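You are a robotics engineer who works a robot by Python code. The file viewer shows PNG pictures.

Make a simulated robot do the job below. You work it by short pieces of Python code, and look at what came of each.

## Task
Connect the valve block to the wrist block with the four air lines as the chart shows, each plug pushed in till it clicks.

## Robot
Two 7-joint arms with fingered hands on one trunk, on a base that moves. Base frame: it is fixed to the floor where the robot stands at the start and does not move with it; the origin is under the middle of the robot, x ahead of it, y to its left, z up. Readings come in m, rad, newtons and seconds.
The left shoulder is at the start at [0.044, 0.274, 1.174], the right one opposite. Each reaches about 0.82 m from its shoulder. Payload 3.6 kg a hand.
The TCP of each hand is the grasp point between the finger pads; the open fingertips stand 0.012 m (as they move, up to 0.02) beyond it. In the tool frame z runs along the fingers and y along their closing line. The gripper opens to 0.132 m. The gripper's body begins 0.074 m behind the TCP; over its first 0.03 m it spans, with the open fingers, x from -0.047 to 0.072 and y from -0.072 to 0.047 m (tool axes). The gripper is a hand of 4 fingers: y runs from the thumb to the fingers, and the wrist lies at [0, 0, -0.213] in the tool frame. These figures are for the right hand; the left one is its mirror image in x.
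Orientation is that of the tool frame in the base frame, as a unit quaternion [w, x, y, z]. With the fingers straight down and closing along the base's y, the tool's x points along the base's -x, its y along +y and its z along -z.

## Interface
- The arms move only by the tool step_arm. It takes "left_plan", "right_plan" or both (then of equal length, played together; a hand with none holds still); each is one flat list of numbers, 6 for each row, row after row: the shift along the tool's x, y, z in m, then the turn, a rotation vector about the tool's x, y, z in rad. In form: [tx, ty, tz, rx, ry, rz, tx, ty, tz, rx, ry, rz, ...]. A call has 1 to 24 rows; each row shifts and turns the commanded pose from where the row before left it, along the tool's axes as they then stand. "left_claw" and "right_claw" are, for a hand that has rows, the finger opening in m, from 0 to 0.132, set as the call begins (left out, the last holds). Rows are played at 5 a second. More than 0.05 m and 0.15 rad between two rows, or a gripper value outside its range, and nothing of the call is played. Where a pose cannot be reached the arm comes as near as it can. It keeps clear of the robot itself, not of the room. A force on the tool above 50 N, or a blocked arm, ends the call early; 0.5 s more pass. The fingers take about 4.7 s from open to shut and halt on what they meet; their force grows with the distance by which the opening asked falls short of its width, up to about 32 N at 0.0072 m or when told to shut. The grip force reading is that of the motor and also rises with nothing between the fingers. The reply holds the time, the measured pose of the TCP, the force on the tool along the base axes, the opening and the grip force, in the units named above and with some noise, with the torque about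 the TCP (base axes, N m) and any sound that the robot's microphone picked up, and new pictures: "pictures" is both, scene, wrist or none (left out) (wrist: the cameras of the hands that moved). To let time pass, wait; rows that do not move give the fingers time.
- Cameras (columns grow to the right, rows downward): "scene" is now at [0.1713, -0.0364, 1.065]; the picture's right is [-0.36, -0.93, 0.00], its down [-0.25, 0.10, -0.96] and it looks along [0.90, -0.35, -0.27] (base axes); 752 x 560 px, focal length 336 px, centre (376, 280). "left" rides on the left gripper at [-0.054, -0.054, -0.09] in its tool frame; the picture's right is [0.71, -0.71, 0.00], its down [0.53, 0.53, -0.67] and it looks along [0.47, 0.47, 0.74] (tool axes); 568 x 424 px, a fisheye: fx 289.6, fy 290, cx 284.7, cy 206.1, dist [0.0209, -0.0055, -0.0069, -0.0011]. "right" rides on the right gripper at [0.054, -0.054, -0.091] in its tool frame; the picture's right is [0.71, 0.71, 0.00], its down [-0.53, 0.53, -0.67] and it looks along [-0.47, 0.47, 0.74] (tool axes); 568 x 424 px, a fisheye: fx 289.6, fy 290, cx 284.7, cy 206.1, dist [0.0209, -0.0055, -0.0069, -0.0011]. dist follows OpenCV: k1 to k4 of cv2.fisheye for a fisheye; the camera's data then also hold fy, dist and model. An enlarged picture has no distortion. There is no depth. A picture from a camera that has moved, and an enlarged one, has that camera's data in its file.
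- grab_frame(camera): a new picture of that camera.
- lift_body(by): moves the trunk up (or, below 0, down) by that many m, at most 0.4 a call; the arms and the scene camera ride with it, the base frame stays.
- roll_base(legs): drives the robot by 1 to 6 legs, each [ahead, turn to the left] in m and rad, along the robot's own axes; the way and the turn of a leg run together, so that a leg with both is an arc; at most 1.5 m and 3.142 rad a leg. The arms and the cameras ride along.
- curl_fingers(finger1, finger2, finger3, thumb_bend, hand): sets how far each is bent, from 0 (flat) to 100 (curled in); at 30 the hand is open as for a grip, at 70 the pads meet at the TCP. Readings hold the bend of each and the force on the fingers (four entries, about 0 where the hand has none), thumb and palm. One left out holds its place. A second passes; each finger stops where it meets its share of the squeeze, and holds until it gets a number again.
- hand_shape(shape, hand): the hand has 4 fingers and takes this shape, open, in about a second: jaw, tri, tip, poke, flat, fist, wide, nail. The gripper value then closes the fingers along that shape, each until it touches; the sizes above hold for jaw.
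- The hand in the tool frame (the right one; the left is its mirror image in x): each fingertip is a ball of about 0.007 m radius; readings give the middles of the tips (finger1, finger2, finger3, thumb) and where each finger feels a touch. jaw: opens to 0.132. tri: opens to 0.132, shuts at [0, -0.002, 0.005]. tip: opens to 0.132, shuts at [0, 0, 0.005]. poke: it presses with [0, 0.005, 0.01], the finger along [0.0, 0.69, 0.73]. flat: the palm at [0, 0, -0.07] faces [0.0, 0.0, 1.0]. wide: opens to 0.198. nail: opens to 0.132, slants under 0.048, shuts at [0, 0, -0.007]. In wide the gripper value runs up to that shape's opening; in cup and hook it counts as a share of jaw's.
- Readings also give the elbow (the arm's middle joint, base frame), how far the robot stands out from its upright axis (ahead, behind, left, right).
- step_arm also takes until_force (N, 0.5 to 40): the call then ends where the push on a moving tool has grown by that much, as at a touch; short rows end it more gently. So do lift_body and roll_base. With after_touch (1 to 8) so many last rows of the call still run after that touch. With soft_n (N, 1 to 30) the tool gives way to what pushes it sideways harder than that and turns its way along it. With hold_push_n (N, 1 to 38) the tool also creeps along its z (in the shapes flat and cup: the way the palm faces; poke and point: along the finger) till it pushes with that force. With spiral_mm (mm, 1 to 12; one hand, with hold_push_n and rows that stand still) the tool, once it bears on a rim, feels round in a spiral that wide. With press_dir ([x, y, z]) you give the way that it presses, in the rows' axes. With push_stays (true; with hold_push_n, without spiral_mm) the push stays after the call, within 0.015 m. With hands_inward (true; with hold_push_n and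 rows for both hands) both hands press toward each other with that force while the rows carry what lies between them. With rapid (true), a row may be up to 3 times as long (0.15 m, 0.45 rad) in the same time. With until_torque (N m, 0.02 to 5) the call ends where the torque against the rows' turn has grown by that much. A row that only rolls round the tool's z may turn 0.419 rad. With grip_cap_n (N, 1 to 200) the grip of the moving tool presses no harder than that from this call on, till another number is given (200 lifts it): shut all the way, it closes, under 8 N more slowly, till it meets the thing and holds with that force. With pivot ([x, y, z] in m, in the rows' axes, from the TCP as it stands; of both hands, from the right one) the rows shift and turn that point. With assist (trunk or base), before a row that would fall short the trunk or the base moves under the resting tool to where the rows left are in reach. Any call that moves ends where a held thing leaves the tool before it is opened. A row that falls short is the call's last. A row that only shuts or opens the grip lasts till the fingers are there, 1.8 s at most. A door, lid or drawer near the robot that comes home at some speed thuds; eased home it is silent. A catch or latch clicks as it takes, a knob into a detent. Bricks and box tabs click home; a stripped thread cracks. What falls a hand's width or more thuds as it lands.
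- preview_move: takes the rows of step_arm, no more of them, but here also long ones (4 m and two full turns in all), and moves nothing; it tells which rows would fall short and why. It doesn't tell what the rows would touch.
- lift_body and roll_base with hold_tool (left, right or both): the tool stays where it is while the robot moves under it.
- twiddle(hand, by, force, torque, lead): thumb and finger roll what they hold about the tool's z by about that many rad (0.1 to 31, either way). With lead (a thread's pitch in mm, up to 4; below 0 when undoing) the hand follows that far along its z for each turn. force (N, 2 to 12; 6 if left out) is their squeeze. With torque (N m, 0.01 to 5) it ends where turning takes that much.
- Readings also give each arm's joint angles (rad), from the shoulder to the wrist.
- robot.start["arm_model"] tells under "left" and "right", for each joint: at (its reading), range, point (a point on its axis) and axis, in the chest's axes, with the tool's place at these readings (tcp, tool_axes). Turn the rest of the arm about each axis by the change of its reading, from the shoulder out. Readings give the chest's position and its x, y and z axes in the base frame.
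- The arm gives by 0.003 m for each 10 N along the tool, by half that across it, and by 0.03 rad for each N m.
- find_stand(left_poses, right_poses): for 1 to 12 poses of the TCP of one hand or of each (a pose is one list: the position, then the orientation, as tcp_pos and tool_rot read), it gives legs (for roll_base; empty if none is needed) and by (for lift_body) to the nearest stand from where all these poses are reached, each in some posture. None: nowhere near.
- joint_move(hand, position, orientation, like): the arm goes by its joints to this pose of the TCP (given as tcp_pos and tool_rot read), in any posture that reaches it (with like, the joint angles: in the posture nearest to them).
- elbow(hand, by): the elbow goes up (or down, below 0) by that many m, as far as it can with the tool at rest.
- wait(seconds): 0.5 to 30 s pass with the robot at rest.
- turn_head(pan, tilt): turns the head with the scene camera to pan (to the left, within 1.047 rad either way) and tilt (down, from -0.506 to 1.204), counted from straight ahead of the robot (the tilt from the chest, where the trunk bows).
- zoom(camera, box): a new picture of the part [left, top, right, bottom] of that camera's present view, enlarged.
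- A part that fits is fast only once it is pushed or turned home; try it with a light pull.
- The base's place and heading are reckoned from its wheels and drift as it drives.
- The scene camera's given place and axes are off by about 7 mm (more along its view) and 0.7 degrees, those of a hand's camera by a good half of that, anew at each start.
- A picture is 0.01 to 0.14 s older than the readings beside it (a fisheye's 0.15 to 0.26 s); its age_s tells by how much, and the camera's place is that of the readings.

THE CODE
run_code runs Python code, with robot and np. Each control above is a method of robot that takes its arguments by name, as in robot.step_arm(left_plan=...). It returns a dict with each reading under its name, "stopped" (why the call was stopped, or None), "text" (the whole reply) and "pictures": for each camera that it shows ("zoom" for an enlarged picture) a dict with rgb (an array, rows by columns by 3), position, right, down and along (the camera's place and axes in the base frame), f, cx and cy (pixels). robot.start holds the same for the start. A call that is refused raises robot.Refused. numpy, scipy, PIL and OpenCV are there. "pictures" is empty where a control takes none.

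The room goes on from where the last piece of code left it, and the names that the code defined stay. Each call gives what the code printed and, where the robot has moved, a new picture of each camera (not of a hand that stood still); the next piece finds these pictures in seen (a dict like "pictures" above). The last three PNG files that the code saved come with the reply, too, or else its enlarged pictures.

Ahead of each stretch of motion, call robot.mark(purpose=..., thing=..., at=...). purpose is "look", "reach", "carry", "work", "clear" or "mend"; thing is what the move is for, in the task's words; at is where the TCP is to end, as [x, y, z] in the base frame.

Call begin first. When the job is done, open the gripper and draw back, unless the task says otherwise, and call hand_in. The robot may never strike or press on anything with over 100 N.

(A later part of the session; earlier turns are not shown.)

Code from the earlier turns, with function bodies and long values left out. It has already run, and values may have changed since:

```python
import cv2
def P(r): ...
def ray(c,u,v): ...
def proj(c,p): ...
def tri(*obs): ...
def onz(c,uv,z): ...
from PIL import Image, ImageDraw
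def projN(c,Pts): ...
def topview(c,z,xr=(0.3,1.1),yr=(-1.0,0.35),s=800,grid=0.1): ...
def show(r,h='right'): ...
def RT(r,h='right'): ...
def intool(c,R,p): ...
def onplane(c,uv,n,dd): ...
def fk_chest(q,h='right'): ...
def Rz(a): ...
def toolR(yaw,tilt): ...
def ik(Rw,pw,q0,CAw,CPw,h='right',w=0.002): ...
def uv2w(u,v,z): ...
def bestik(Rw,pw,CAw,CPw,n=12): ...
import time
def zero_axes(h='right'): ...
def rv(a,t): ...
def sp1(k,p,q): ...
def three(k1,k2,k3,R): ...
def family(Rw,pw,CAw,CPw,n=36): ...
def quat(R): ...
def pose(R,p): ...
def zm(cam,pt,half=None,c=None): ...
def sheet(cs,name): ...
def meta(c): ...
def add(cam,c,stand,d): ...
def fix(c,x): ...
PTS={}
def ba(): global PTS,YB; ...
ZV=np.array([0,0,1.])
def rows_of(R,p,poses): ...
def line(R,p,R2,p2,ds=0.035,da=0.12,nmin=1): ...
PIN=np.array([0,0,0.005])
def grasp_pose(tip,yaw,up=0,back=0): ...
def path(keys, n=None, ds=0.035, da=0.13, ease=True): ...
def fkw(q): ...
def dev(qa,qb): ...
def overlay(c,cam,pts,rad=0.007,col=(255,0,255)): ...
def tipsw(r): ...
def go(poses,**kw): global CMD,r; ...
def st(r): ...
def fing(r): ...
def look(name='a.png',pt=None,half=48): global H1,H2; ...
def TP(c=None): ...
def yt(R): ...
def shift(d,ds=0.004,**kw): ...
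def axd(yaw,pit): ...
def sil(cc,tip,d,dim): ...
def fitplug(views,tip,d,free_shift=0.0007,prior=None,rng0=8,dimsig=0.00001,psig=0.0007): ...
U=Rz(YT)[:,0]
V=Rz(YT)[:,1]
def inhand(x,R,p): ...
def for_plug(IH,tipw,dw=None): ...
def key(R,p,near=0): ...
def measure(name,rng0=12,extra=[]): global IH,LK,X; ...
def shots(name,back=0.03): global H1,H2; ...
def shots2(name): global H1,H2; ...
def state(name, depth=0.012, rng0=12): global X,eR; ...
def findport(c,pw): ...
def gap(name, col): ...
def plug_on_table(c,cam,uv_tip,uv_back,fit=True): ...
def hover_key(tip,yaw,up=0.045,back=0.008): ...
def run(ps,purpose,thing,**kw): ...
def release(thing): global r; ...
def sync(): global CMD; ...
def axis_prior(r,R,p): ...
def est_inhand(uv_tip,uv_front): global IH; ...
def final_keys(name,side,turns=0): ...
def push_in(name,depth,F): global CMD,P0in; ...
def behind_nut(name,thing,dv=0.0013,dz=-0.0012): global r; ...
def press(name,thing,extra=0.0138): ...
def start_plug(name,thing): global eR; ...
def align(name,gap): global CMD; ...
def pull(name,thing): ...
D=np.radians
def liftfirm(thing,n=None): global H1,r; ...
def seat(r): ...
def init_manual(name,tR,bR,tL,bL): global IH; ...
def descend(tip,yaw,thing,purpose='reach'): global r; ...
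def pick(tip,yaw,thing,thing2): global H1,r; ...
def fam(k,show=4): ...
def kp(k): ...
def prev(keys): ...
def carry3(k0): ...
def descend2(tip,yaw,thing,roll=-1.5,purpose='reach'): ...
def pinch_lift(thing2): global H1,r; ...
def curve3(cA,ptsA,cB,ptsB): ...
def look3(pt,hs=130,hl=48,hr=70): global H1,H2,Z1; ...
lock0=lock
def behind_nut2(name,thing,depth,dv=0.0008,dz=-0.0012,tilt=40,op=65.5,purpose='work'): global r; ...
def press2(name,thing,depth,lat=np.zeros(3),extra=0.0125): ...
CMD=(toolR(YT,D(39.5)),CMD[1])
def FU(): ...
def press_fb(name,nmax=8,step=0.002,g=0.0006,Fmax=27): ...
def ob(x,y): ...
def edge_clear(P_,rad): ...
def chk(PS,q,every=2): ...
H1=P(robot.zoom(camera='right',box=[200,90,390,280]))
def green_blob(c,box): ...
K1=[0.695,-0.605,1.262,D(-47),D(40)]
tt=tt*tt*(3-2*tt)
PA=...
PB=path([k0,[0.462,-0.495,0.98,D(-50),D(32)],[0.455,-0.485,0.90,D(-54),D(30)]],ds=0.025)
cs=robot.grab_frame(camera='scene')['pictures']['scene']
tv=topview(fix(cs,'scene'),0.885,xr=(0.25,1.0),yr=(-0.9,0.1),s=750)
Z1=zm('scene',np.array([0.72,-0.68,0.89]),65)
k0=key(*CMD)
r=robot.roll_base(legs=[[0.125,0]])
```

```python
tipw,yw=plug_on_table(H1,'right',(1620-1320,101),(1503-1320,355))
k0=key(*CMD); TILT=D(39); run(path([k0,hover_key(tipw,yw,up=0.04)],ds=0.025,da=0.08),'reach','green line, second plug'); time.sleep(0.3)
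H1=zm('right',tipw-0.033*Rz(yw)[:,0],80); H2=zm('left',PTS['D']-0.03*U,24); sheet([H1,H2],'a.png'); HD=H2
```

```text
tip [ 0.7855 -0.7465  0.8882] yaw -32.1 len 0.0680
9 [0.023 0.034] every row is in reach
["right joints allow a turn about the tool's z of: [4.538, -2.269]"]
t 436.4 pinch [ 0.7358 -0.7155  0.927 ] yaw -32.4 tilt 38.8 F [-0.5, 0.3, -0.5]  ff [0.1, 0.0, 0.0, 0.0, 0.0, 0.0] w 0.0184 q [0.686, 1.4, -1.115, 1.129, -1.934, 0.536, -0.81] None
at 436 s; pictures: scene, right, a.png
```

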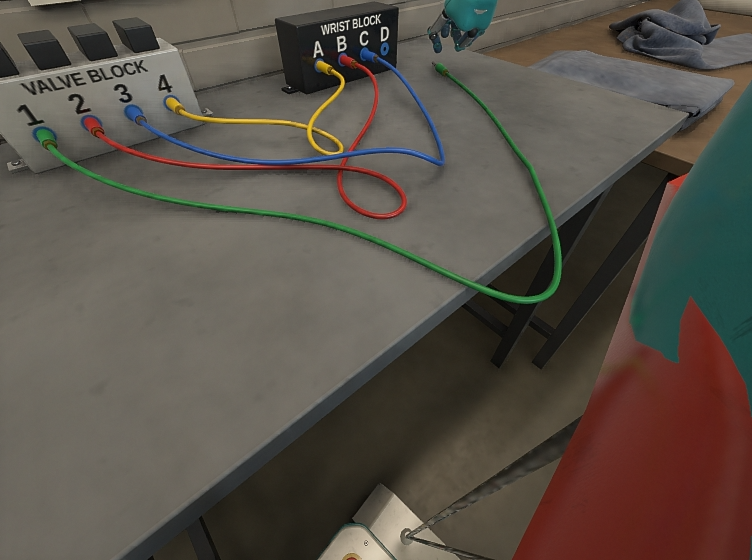

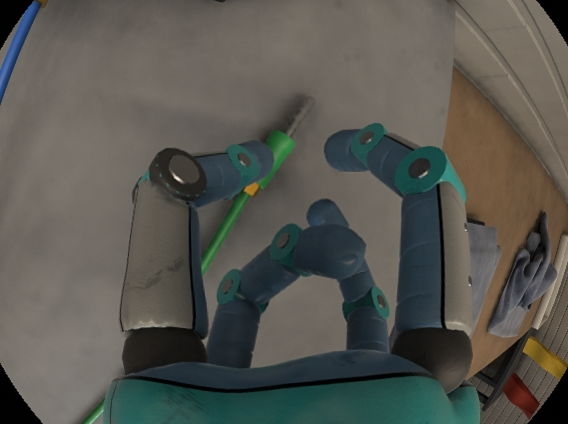

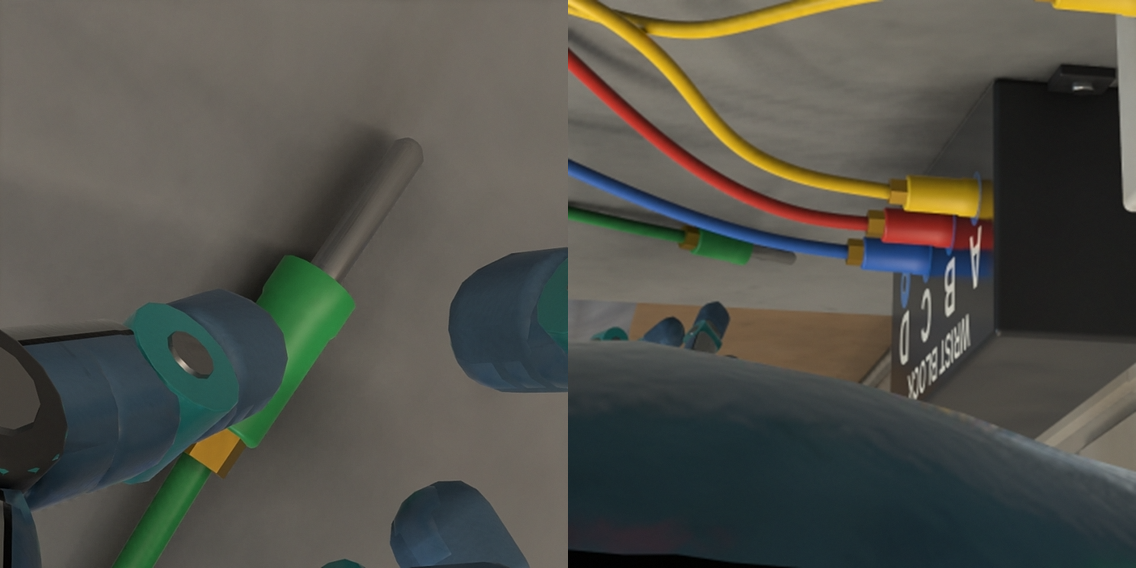

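```python
tipw,yw=plug_on_table(H1,'right',(411,146),(201,462))
descend2(tipw,yw,'green line, second plug')
H1=P(robot.zoom(camera='right',box=[220,55,400,235])); H2=zm('left',tipw,24); sheet([H1,H2],'a.png')
```

```text
tip [ 0.7867 -0.7445  0.8882] yaw -31.3 len 0.0661
8 [0.006 0.01 ] every row is in reach
["right joints allow a turn about the tool's z of: [4.712, -2.269]"]
t 438.6 pinch [ 0.7438 -0.7172  0.8889] yaw -30.9 tilt 38.9 F [-0.6, 0.9, 0.6]  ff [0.1, 0.1, 0.0, 0.0, 0.5, 0.0] w 0.0181 q [0.675, 1.292, -1.129, 0.986, -1.918, 0.475, -0.897] None
z [ 0.7436 -0.7183  0.8884]
bend [58.0, 62.0, 100.0, 62.0] ff [0.1, 0.1, 0.0, 0.0, 0.5, 0.0] tips [[0.0263, 0.0008, 0.0047], [0.0002, 0.0193, 0.0063], [0.0171, 0.0001, -0.0396], [0.0004, -0.0204, 0.0048]] touch [None, None, None, [-0.0036, -0.0205, 0.0133]]
at 439 s; pictures: scene, right, a.png
```

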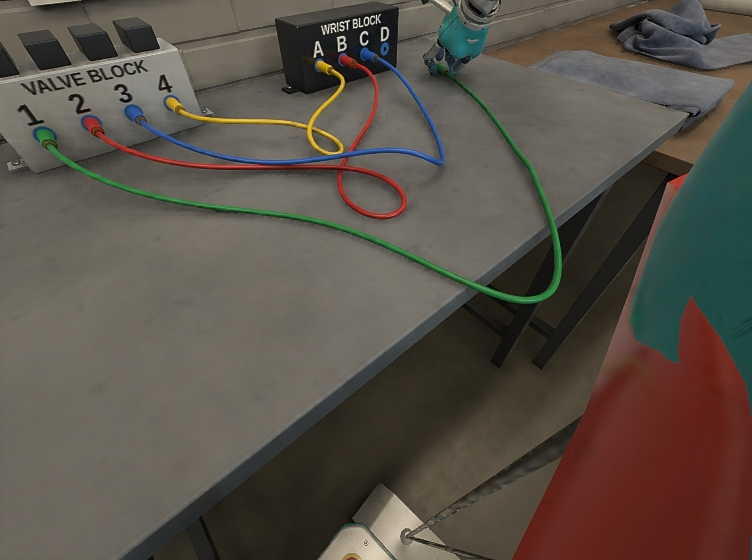

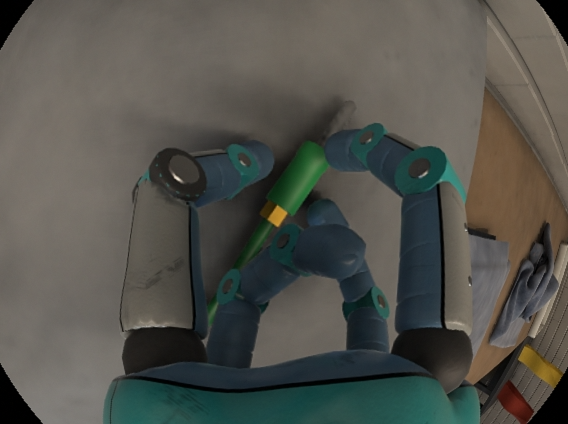

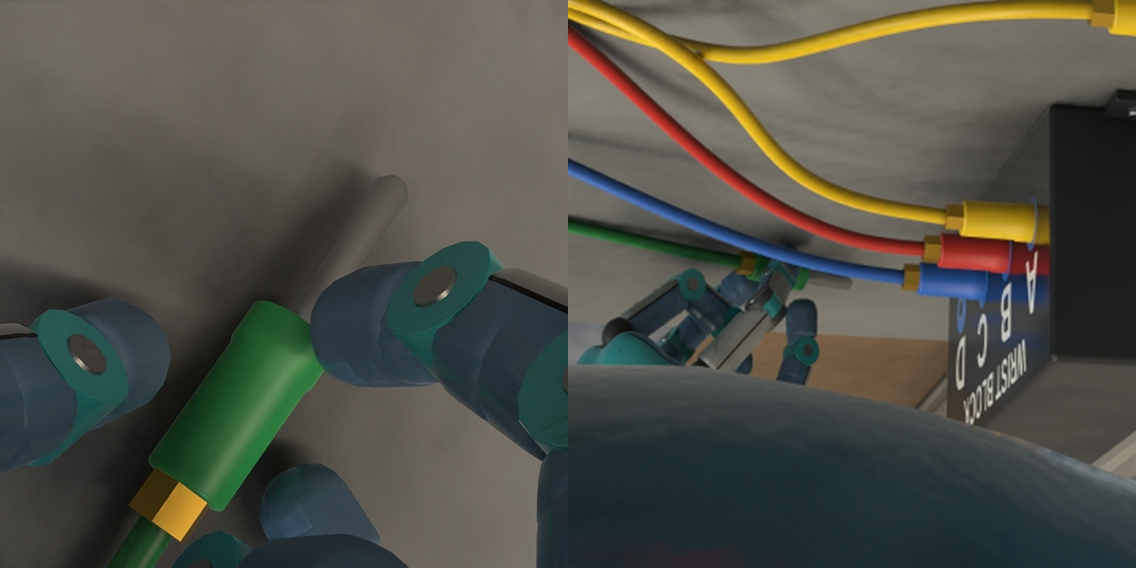

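```python
thing='green line plug to port D'; pinch_lift(thing); H2=zm('left',tipw,24); sheet([H1,H2],'a.png')
```

```text
bend [58.0, 68.0, 100.0, 69.0] ff [0.0, 6.3, 0.0, 0.0, 9.3, 0.0] tips [[0.0263, 0.0008, 0.0047], [0.0008, 0.0108, 0.0057], [0.0171, 0.0001, -0.0396], [-0.0001, -0.0112, 0.0073]] touch [None, [0.0, 0.0071, 0.0051], None, [-0.0023, -0.009, 0.0096]]
contact angles below the tips [2.0, 54.0]
["right joints allow a turn about the tool's z of: [4.712, -2.269]"]
t 441.0 pinch [ 0.7436 -0.7166  0.8957] yaw -30.9 tilt 38.9 F [0.7, -0.5, -1.1]  ff [0.1, 5.8, 0.0, 0.1, 6.0, 0.0] w 0.0147 q [0.681, 1.309, -1.127, 1.011, -1.925, 0.489, -0.887] None
bend [58.0, 70.0, 100.0, 69.0] ff [0.1, 5.8, 0.0, 0.1, 6.0, 0.0] tips [[0.0263, 0.0008, 0.0047], [0.0, 0.0092, 0.0034], [0.0171, 0.0001, -0.0396], [-0.0009, -0.0133, 0.0079]] touch [None, [-0.0001, 0.0051, 0.0057], None, [-0.0017, -0.0094, 0.0072]]
contact angles below the tips [24.0, -2.0]
at 441 s; pictures: scene, right, a.png
```

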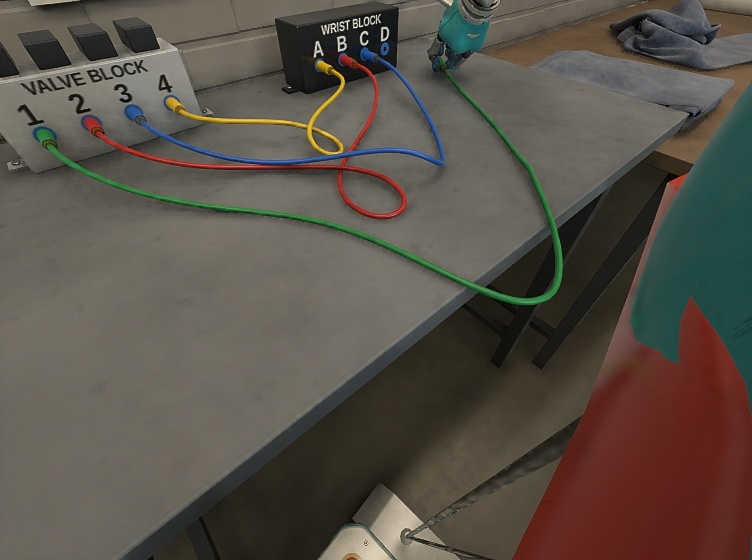

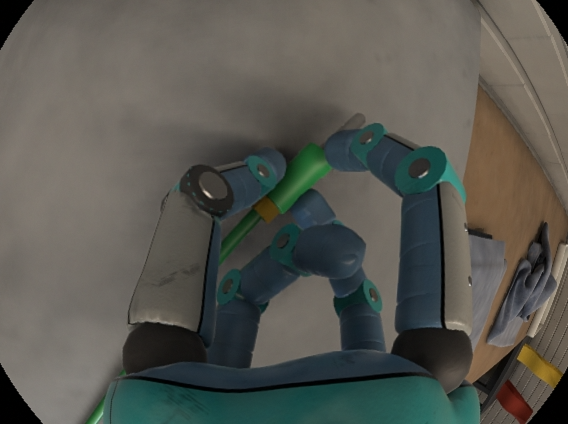

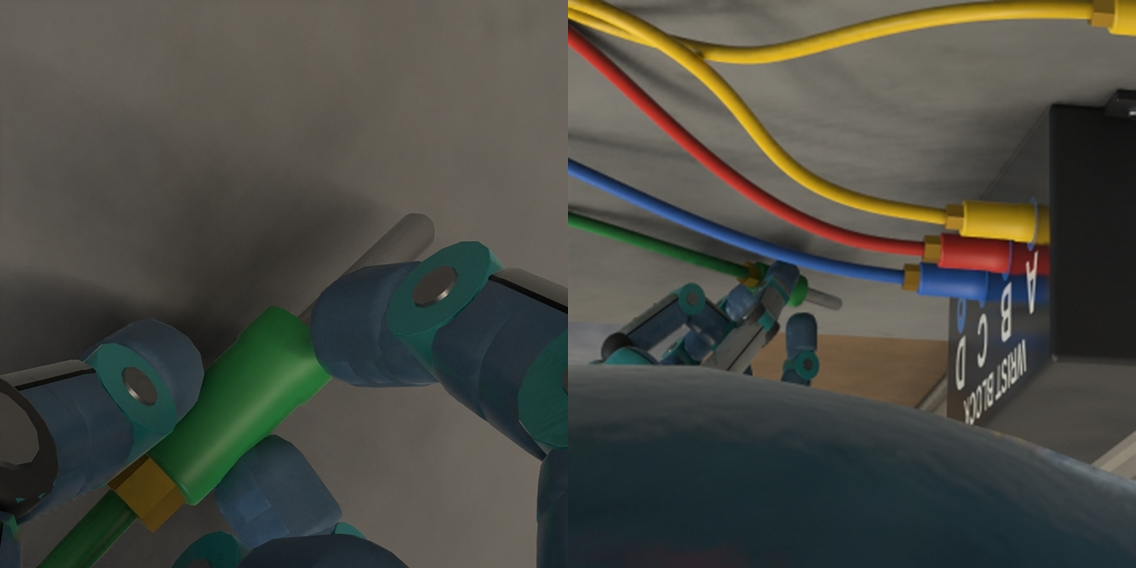

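```python
ims=est_inhand((423,222),(305,328))
sync(); k0=key(*CMD); fk=final_keys('D',-1.2); fk=[k-np.r_[0.004*U,0,0] for k in fk]; print(k0,fk)
ps=path([k0,fk[0]-[-0.006,0,0.02,0.03,0],fk[1]],ds=0.012,da=0.07); chk(ps,np.array(r['right_joint angles']),4)
run(ps,'carry',thing); fing(r); seat(r); time.sleep(0.3); shots('D'); sheet(ims+[H1,H2],'a.png')
```

```text
in hand yaw -11.9 pitch 9.6, tip 50.2 mm ahead (array([0.0381, 0.0083, 0.0364]), array([0.796 , 0.2066, 0.569 ]))
[ 0.7443 -0.7175  0.8968 -0.5392  0.679 ] [array([ 0.7487, -0.6574,  0.9455,  0.0694,  0.6206]), array([ 0.7724, -0.6461,  0.9235,  0.0694,  0.6206])]
[ 0.74 -0.7   0.91] [ 0.64  1.33 -1.03  1.   -1.58  0.48 -1.38] 0.0 [ 0.37 -0.57  1.2 ] clear 0.002
[ 0.75 -0.68  0.93] [ 0.59  1.33 -0.88  0.98 -1.33  0.6  -1.89] 0.0 [ 0.37 -0.57  1.2 ] clear 0.015
[ 0.77 -0.65  0.93] [ 0.64  1.26 -0.85  0.93 -1.29  0.69 -2.08] 0.0 [ 0.39 -0.56  1.19] clear 0.017
13 [0.011 0.065] every row is in reach
["right joints allow a turn about the tool's z of: [5.934, -0.873]"]
t 444.4 pinch [ 0.7721 -0.6461  0.9236] yaw 3.6 tilt 35.8 F [-0.6, -0.3, 0.1]  ff [0.0, 5.9, 0.0, 0.0, 6.1, 0.0] w 0.0151 q [0.653, 1.272, -0.883, 0.939, -1.279, 0.675, -2.061] None
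bend [58.0, 70.0, 100.0, 69.0] ff [0.0, 5.9, 0.0, 0.0, 6.1, 0.0] tips [[0.0263, 0.0008, 0.0047], [0.0, 0.0092, 0.0034], [0.0171, 0.0001, -0.0396], [-0.0001, -0.0143, 0.008]] touch [None, [-0.0002, 0.0047, 0.0049], None, [-0.0013, -0.0088, 0.0076]]
contact angles below the tips [16.0, 4.0]
at 444 s; pictures: scene, right, a.png
```

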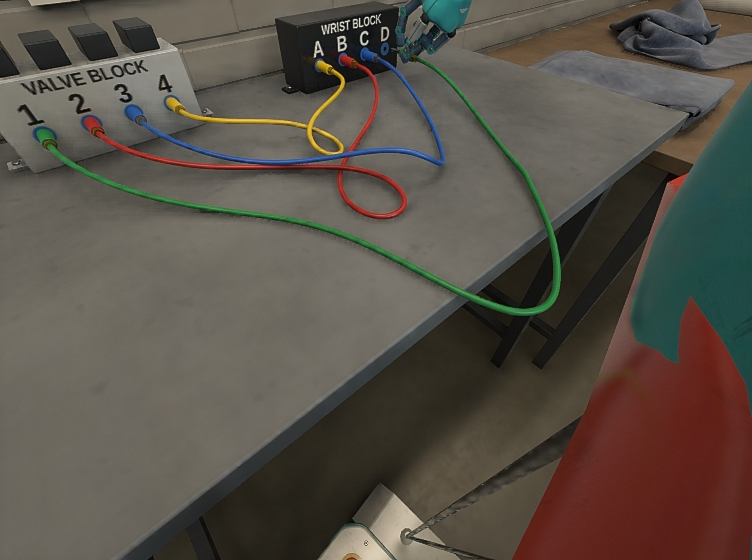

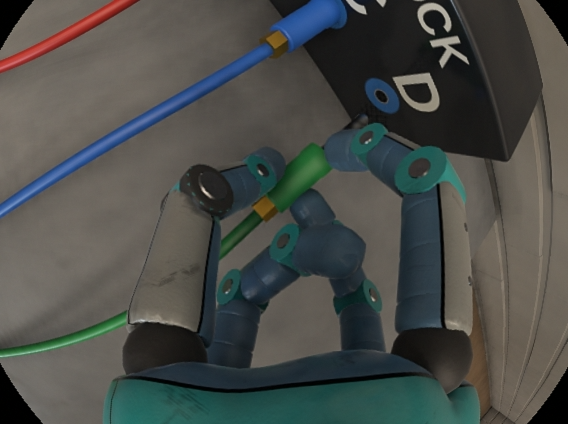

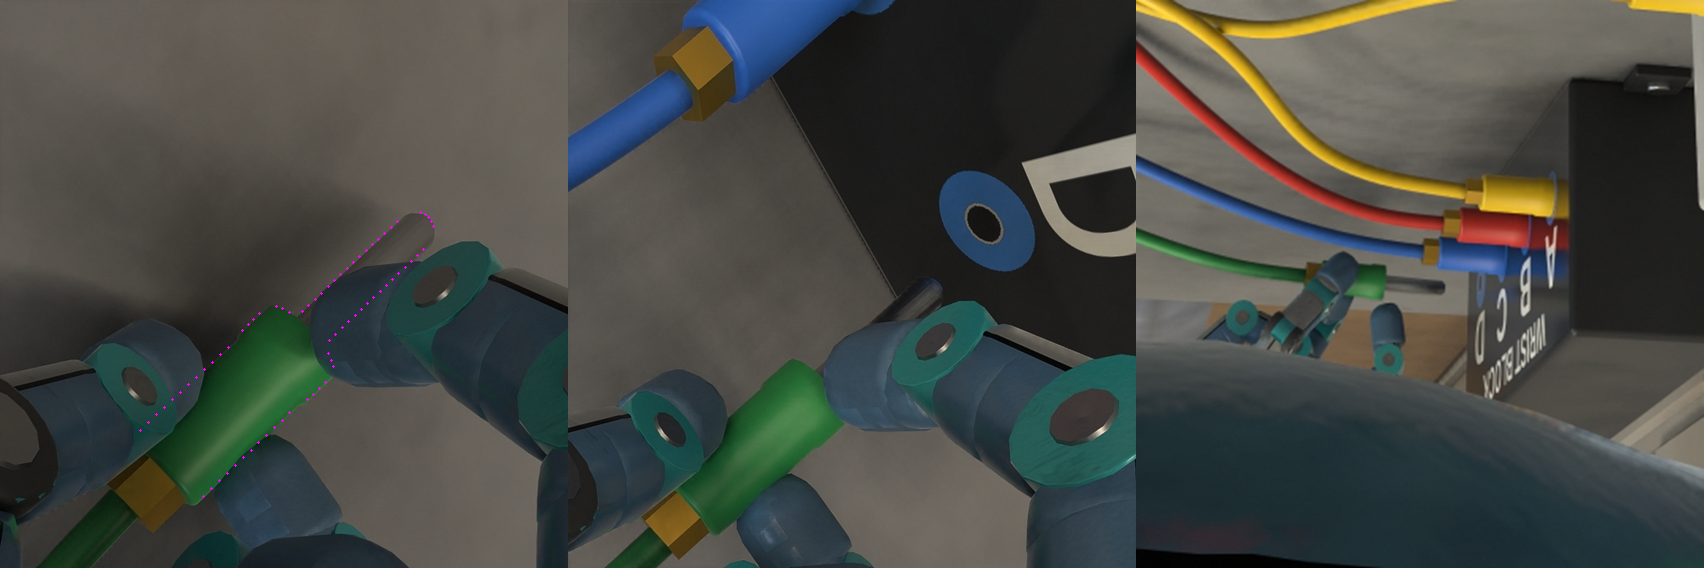

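```python
def big():
    im=Image.open('a.png'); b=im.crop((700,205,960,345)).resize((1040,560),Image.BICUBIC); sheet([im.crop((0,0,568,568)),b],'a.png')
init_manual('D',(933-568,286),(660-568,541),(1445-1136,288),(1306-1136,275)); eR=measure('D'); big()
```

```text
right port px [416.5 222.8] ring r 0.0107 shift [ 0.0006 -0.0001  0.0005]
left port px [342.4 258.2] ring r 0.0106 shift [-0.0007 -0.0026  0.0108]
manual: tip [-19.7   3.2  12.6] yaw err -2.4 pitch -0.4 len 0.0645 [0.0039, 0.0039] [0.0012, 0.0012]
right port px [416.5 222.8] ring r 0.0107 shift [ 0.0006 -0.0001  0.0005]
left port px [342.4 258.2] ring r 0.0106 shift [-0.0007 -0.0026  0.0108]
tip-port u,v,z mm [-20.1   4.3  15.1] yaw err -0.9 pitch 2.5 resid [ 0.1 -0.   0.1]
at 444 s; pictures: a.png
```

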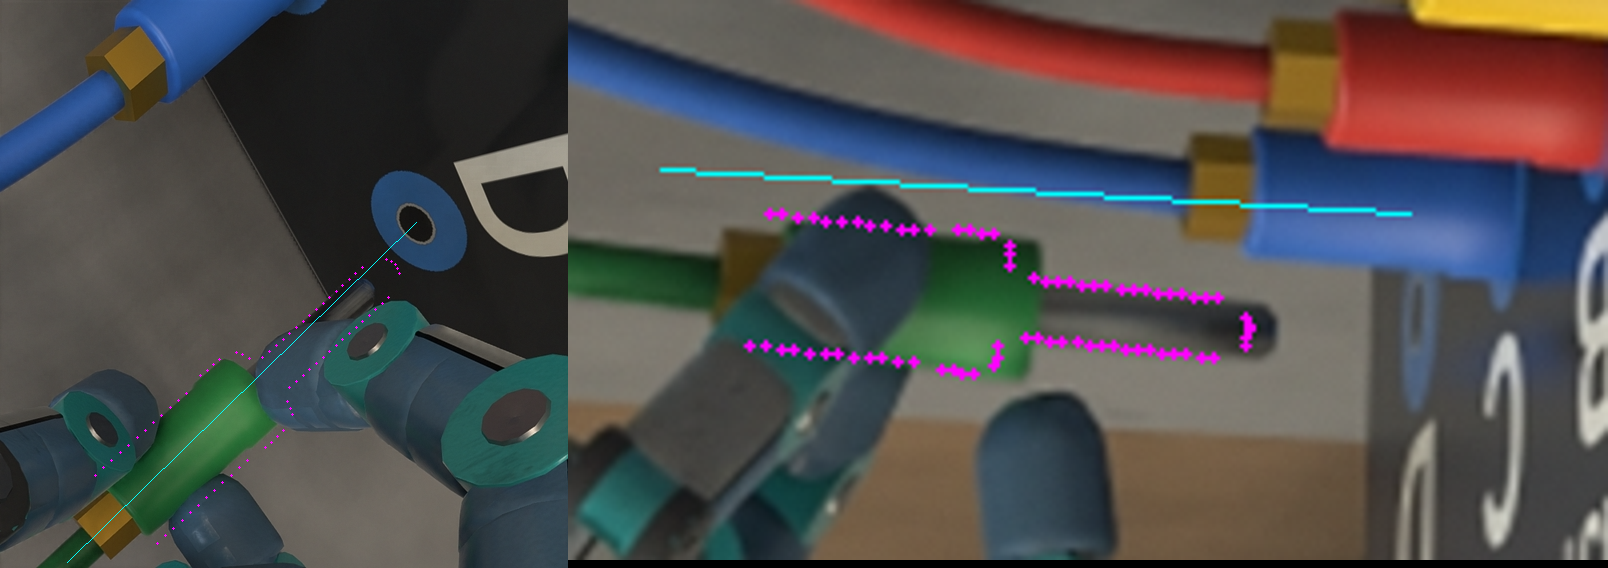

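```python
REF=H2; REFUV=np.array([343.9,283.0])
def lock(c,cam,name):
    if cam!='left': return lock0(c,cam,name)
    g=lambda a: cv2.cvtColor(np.ascontiguousarray(a),cv2.COLOR_RGB2GRAY).astype(np.float32)
    x0,y0=372,170; T=g(REF['rgb'])[y0:335,x0:470]; m=cv2.matchTemplate(g(c['rgb']),T,cv2.TM_CCOEFF_NORMED); j,i=np.unravel_index(m.argmax(),m.shape)
    sub=lambda a,b,c_: 0.5*(a-c_)/(a-2*b+c_); uv=REFUV+[i+sub(*m[j,i-1:i+2])-x0,j+sub(*m[j-1:j+2,i])-y0]
    cc=fix(c,cam); o,d=ray(cc,*uv); e=(PTS[name]-o)-d*((PTS[name]-o)@d); cc['position']=cc['position']+e; print('left port px',uv.round(1),'match %.3f'%m.max(),'shift',e); return cc,e
init_manual('D',(933-568,286),(660-568,541),(1445-1136,288),(1306-1136,275)); eR=measure('D'); big()
```

```text
right port px [416.5 222.8] ring r 0.0107 shift [ 0.0006 -0.0001  0.0005]
left port px [343.9 283. ] match 1.000 shift [-0.0018 -0.0002  0.0003]
manual: tip [-17.   -0.7   2.6] yaw err -0.6 pitch 1.7 len 0.0670 [0.0004, 0.0004] [0.0006, 0.0006]
right port px [416.5 222.8] ring r 0.0107 shift [ 0.0006 -0.0001  0.0005]
left port px [343.9 283. ] match 1.000 shift [-0.0018 -0.0002  0.0003]
tip-port u,v,z mm [-16.9  -1.    3. ] yaw err -1.8 pitch 2.4 resid [ 0.1 -0.   0.1]
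at 444 s; pictures: a.png
```

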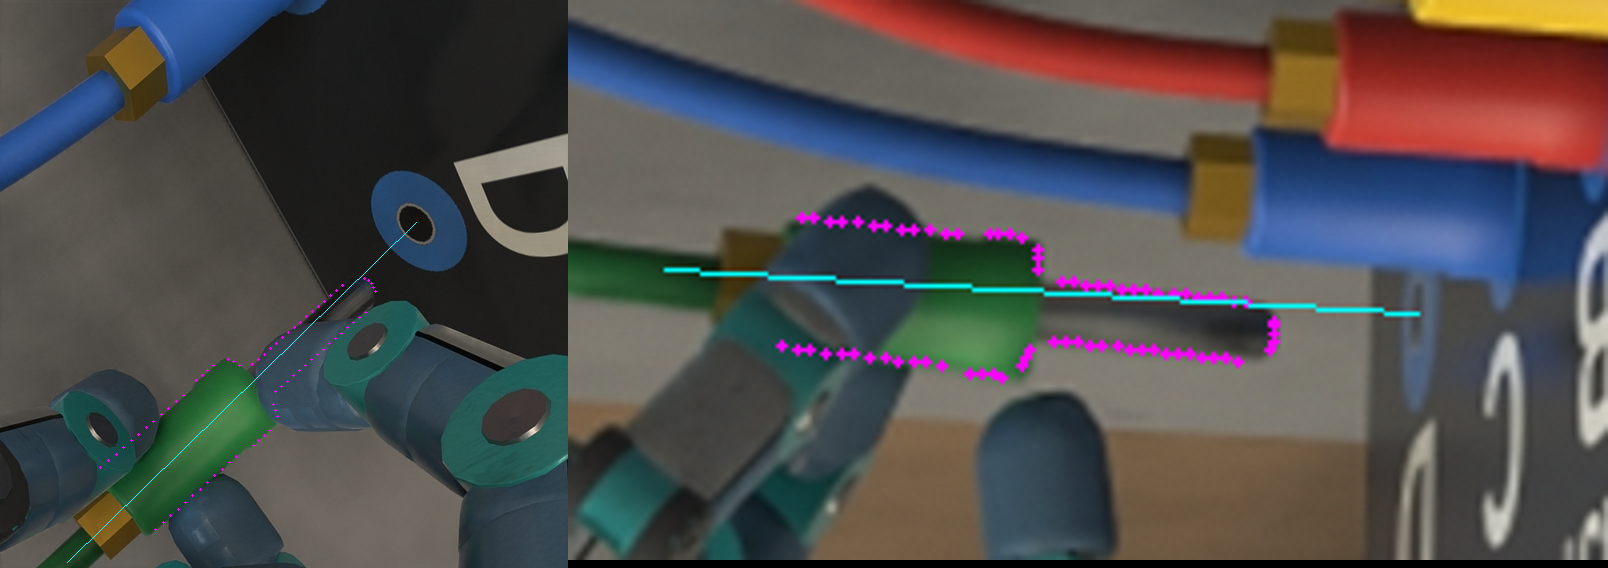

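```python
align('D',0.0045); shots('D'); eR=measure('D'); big(); fing(r)
```

```text
["right joints allow a turn about the tool's z of: [5.76, -0.873]"]
t 445.8 pinch [ 0.7848 -0.6487  0.9226] yaw 5.9 tilt 33.3 F [-0.5, -0.5, -0.3]  ff [0.1, 6.0, 0.0, 0.0, 6.0, 0.0] w 0.0151 q [0.738, 1.192, -0.887, 0.773, -1.279, 0.78, -2.171] None
right port px [385.3 262.3] ring r 0.0105 shift [-0.0009 -0.0019  0.0004]
left port px [343.7 283.4] match 0.988 shift [-0.0015 -0.0001  0.    ]
tip-port u,v,z mm [-4.7 -1.6 -0. ] yaw err 0.2 pitch 0.2 resid [ 0.1 -0.   0.2]
bend [58.0, 70.0, 100.0, 69.0] ff [0.1, 6.0, 0.0, 0.0, 6.0, 0.0] tips [[0.0263, 0.0008, 0.0047], [0.0, 0.0092, 0.0034], [0.0171, 0.0001, -0.0396], [-0.0001, -0.0143, 0.008]] touch [None, [0.0007, 0.0049, 0.0044], None, [-0.0011, -0.0083, 0.0068]]
at 446 s; pictures: scene, right, a.png
```

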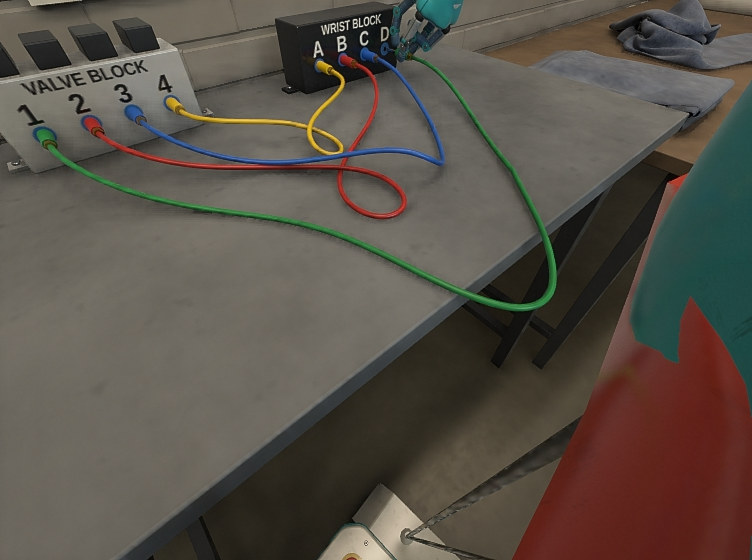

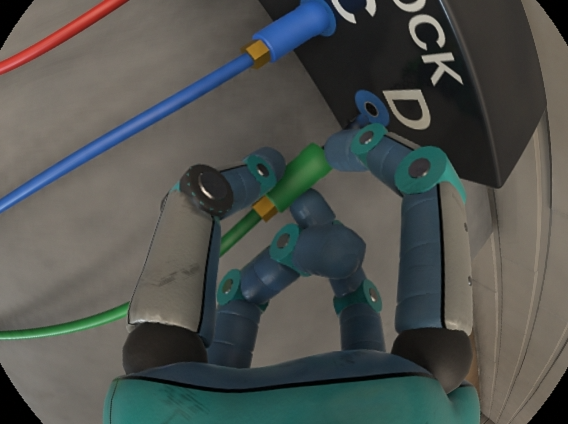

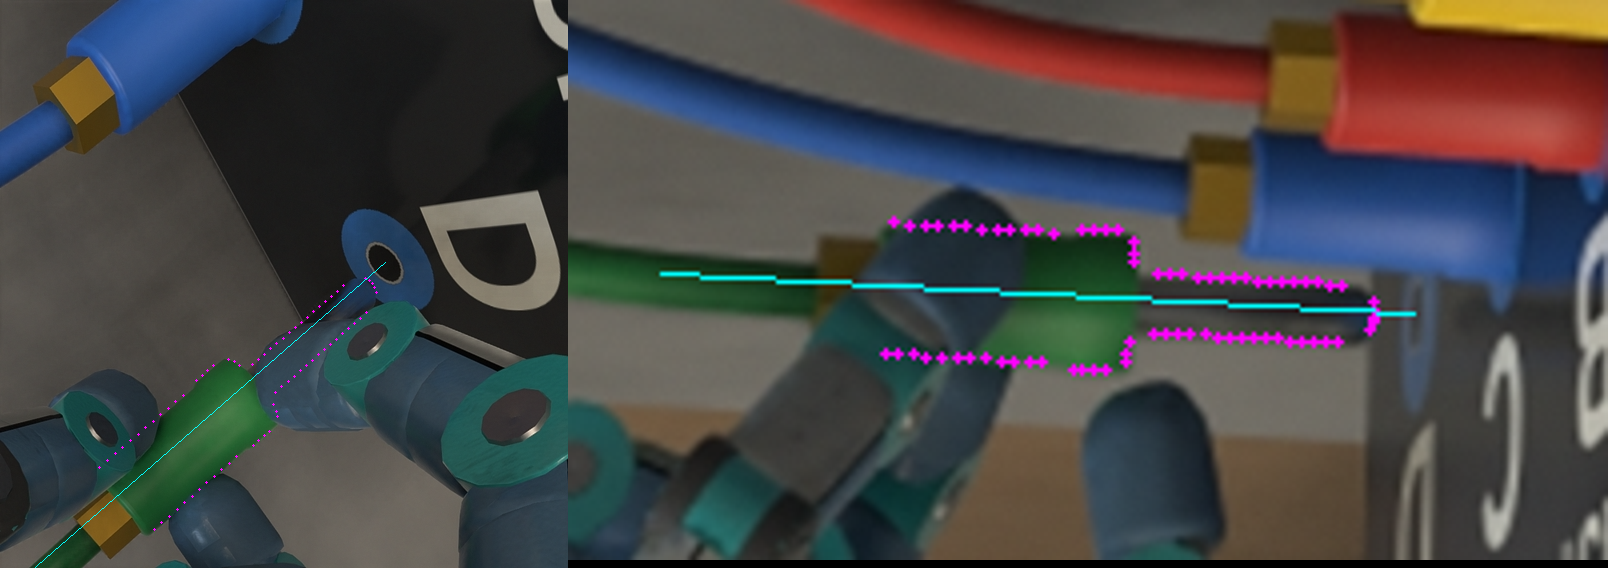

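```python
robot.mark(purpose='work',thing=thing,at=(CMD[1]+0.016*U).tolist())
push_in('D',0.0128,7); time.sleep(0.3); shots('D'); sheet([H1,H2],'a.png')
```

```text
["right joints allow a turn about the tool's z of: [5.411, -0.698]"]
t 448.5 pinch [ 0.8    -0.6503  0.9222] yaw 5.2 tilt 32.9 F [-2.3, 1.5, -0.2]  ff [0.1, 6.6, 0.1, 0.1, 6.5, 0.0] w 0.015 q [0.817, 1.107, -0.887, 0.602, -1.279, 0.833, -2.243] None
bend [58.0, 71.0, 100.0, 69.0] ff [0.1, 6.6, 0.1, 0.1, 6.5, 0.0] tips [[0.0263, 0.0008, 0.0047], [0.0004, 0.0082, 0.0028], [0.0171, 0.0001, -0.0396], [-0.0001, -0.0143, 0.008]] touch [None, [0.0014, 0.0055, 0.0069], None, [-0.0009, -0.0108, 0.0086]]
depth 0.009207766751903178
at 448 s; pictures: scene, right, a.png
```

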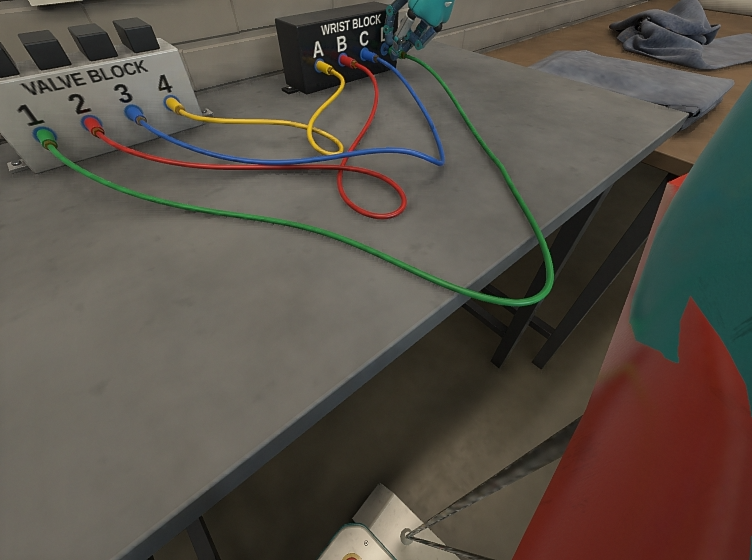

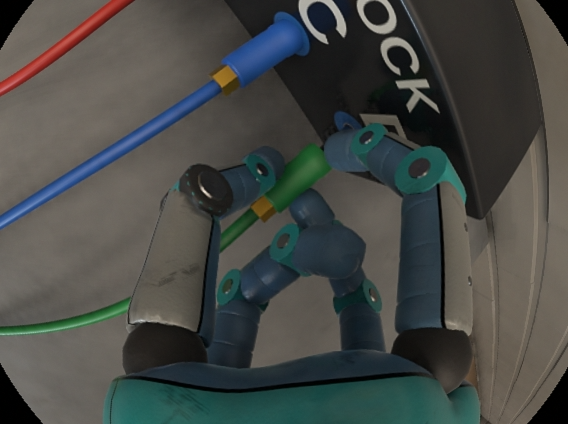

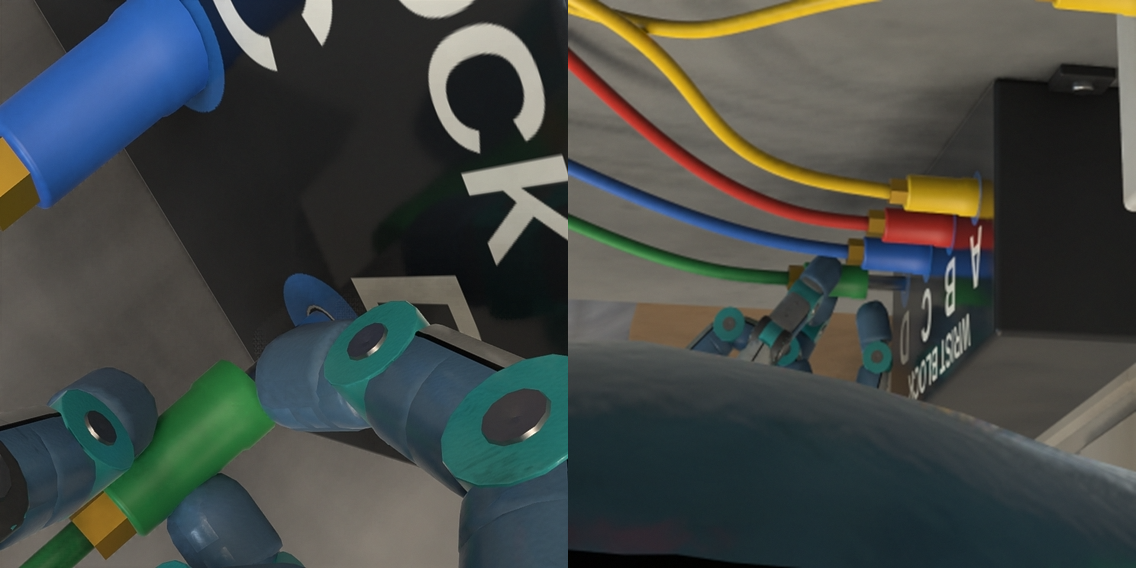

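```python
try: s_,o_=behind_nut2('D',thing,0.011,dv=0.001,dz=-0.0012,tilt=42,op=63.5)
except Exception as e: print('err',e)
FU(); big()
```

```text
["right joints allow a turn about the tool's z of: [6.283, -1.396]"]
t 451.2 pinch [ 0.7774 -0.6444  0.9191] yaw -7.9 tilt 42.3 F [-0.7, -0.3, 0.7]  ff [0.0, 0.1, 0.1, 0.0, 0.0, 0.0] w 0.019 q [0.667, 1.34, -1.07, 1.121, -1.525, 0.382, -1.524] None
t 452.5 pinch [ 0.7771 -0.6445  0.9195] yaw -7.9 tilt 42.3 F [0.5, 1.2, 0.4] [-0.29, 0.77, 0.11] ff [0.0, 0.0, 0.0, 0.1, 0.6, 0.0] w 0.0137 q [0.665, 1.34, -1.068, 1.121, -1.522, 0.384, -1.531] None
bend [57.0, 68.0, 100.0, 70.0] ff [0.0, 0.0, 0.0, 0.1, 0.6, 0.0] tips [[0.0281, -0.0005, 0.005], [-0.0005, 0.011, 0.0049], [0.0171, 0.0001, -0.0396], [0.0005, -0.0056, 0.0047]] touch [None, None, None, [0.0041, -0.0036, 0.0089]]
right port px [425.7 117.7] ring r 0.0106 shift [-0.0004 -0.0014  0.0006]
left port px [353.  282.5] match 0.991 shift [-0.0018 -0.0002  0.0003]
depth 10.8 mm yaw 2.2 pitch 1.7; pinch 72.7 mm behind tip, off v -1.5 z 2.2
F u,v,z [-0.4  0.7  0.1]
at 452 s; pictures: scene, right, a.png
```

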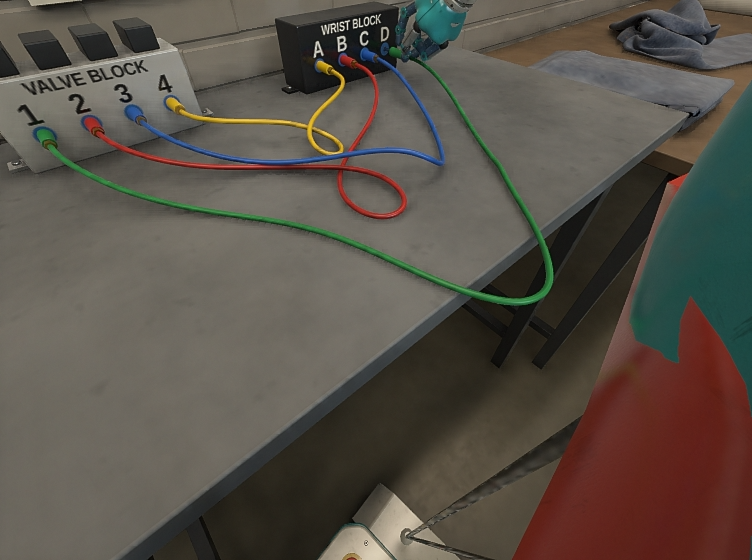

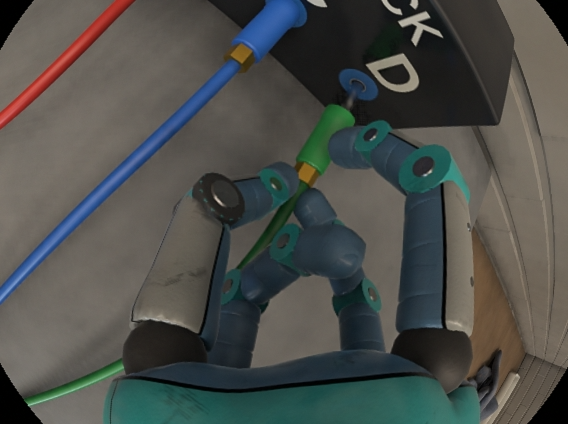

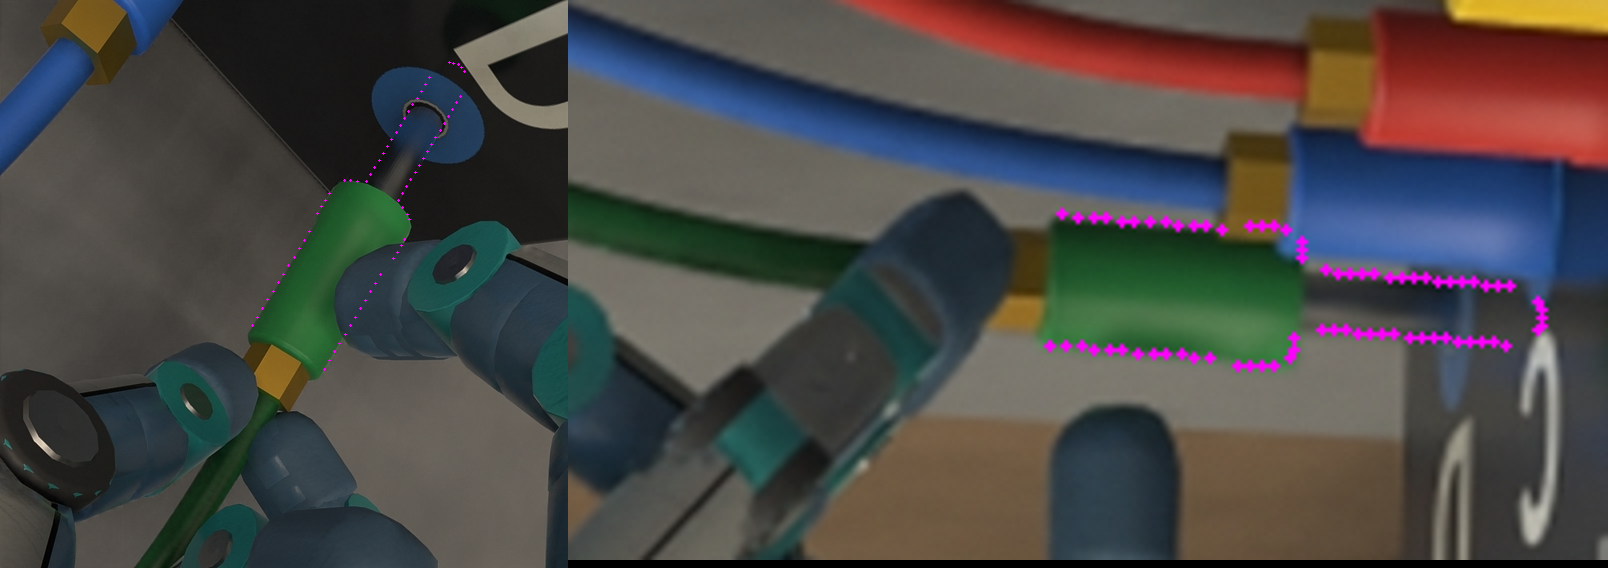

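```python
R_,p_=CMD; robot.mark(purpose='work',thing=thing,at=(p_+0.022*U).tolist())
p1=p_+0.002*V+0.0015*U; p2=p1+0.0115*U+0.0035*V+0.002*ZV
go([(R_,p1)]+line(R_,p1,R_,p2,ds=0.0023)); st(r); snap=False
for i in range(5):
    F=FU(); R_,p_=CMD; lat=np.clip(F[1:]*0.0007,-0.0025,0.0025); du=0.006 if -F[0]<19 else 0.001
    if snap and -F[0]>17: break
    go(line(R_,p_,R_,p_+du*U+lat[0]*V+lat[1]*ZV,ds=0.0023)); print((RT(r)[1]+RT(r)[0]@PIN).round(4),r['right_finger forces']); snap|='snap' in r['text']
FU(); print(snap); fing(r); time.sleep(0.25); shots2('D'); sheet([H1,H2],'a.png')
```

```text
["right joints allow a turn about the tool's z of: [6.283, -1.396]"]
t 454.4 pinch [ 0.7866 -0.6437  0.9214] yaw -8.0 tilt 41.8 F [-7.6, 1.3, -1.3]  ff [0.0, 2.4, 0.0, 0.0, 1.8, 0.1] w 0.0137 q [0.696, 1.307, -1.068, 1.075, -1.524, 0.414, -1.545] None
F u,v,z [-7.7  0.2 -1.3]
["right joints allow a turn about the tool's z of: [6.283, -1.396]"]
[ 0.7898 -0.6423  0.9206] [0.1, 4.6, 0.1, 0.0, 4.4, 0.0]
F u,v,z [-14.6   0.3   0.6]
["right joints allow a turn about the tool's z of: [6.283, -1.396]"]
[ 0.7967 -0.6444  0.9213] [0.1, 4.0, 0.0, 0.1, 3.2, 0.0]
F u,v,z [-12.6   0.2  -0.1]
["right joints allow a turn about the tool's z of: [6.109, -1.222]", 'heard: snap']
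[ 0.7998 -0.6452  0.921 ] [0.1, 5.9, 0.0, 0.1, 6.9, 0.0]
F u,v,z [-19.8   1.8   1.6]
F u,v,z [-19.8   1.8   1.6]
True
bend [57.0, 68.0, 100.0, 71.0] ff [0.1, 5.9, 0.0, 0.1, 6.9, 0.0] tips [[0.0281, -0.0005, 0.005], [-0.0001, 0.0108, 0.0044], [0.0171, 0.0001, -0.0396], [-0.0001, -0.0051, 0.0054]] touch [None, [0.0015, 0.0087, 0.0073], None, [0.0026, -0.0028, 0.0069]]
at 457 s; pictures: scene, right, a.png
```

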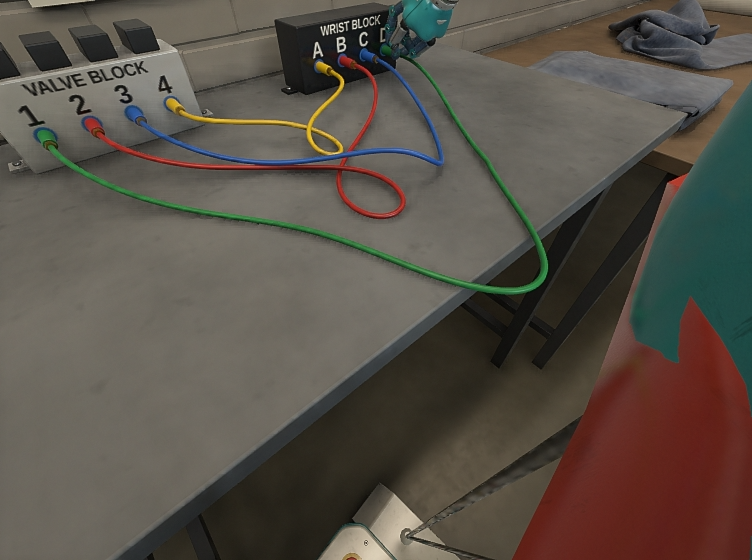

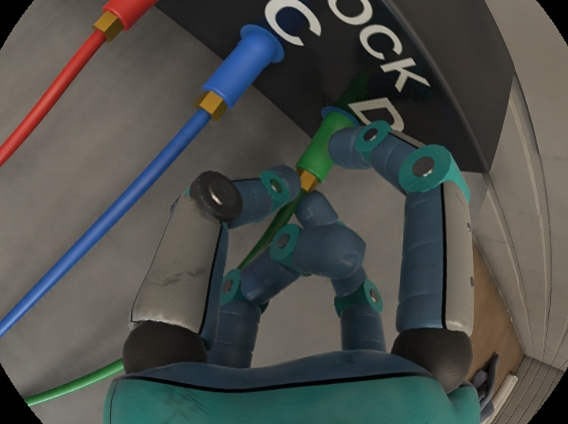

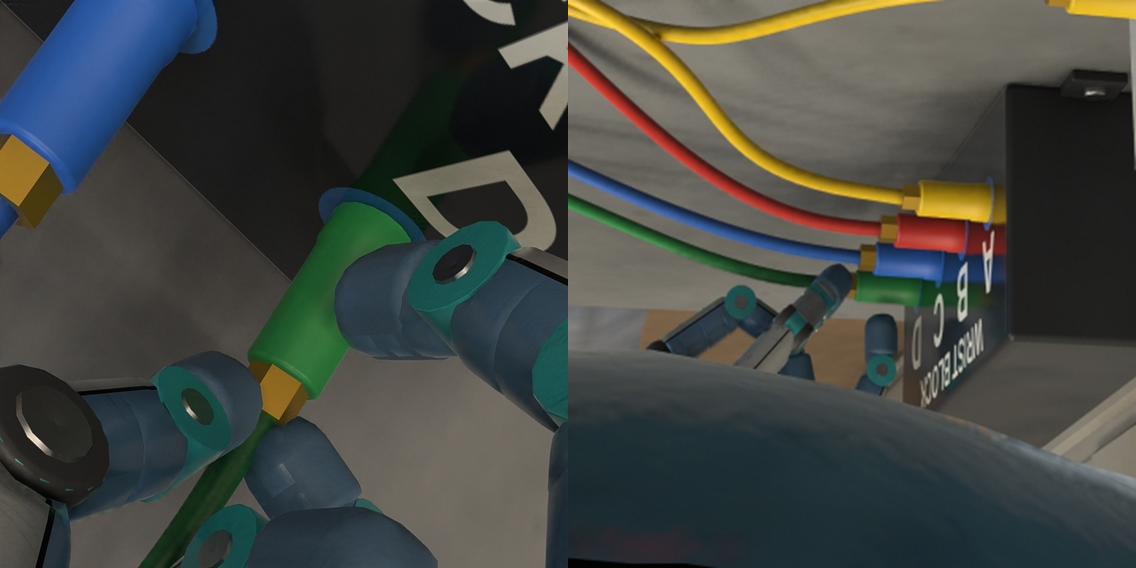

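```python
R_,p_=CMD; F=max(0,-np.array(r['right_force'])@U); L=(F+7.5)*0.00068
robot.mark(purpose='work',thing=thing,at=(RT(r)[1]-0.005*U).tolist())
go(line(R_,p_,R_,p_-L*U-0.003*V-0.0015*ZV,ds=0.0035)); st(r); F=FU(); time.sleep(0.25); shots2('D'); A1=H1
if F[0]>3.5:
    release(thing); k0=key(*CMD)
    run(path([k0,np.r_[k0[:3]-0.025*U+0.05*ZV,k0[3]-0.02,k0[4]],[0.66,-0.66,1.11,D(-22),D(32)]],ds=0.03,da=0.1),'clear',thing)
time.sleep(0.3); sheet([A1,H2],'a.png')
```

```text
["right joints allow a turn about the tool's z of: [6.283, -1.396]"]
t 458.6 pinch [ 0.7941 -0.6444  0.9213] yaw -7.7 tilt 42.7 F [8.4, -1.1, 0.0]  ff [0.0, 0.1, 0.1, 0.0, 0.0, 0.1] w 0.0137 q [0.698, 1.29, -1.051, 1.045, -1.503, 0.412, -1.583] None
F u,v,z [8.5 0.1 0. ]
bend [59.0, 62.0, 100.0, 62.0] ff [0.0, 0.0, 0.1, 0.0, 0.0, 0.1] tips [[0.0251, -0.0004, 0.0054], [0.0002, 0.0203, 0.0048], [0.0171, 0.0001, -0.0396], [-0.0002, -0.02, 0.0053]] touch None
10 [0.029 0.064] every row is in reach
["right joints allow a turn about the tool's z of: [4.014, -1.92]"]
t 462.2 pinch [ 0.6602 -0.6581  1.1096] yaw -21.9 tilt 31.9 F [0.6, -0.3, 0.0]  ff [0.1, 0.1, 0.1, 0.1, 0.0, 0.1] w 0.0167 q [0.756, 1.932, -0.993, 1.658, -1.489, 0.81, -1.096] None
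at 462 s; pictures: scene, right, a.png
```

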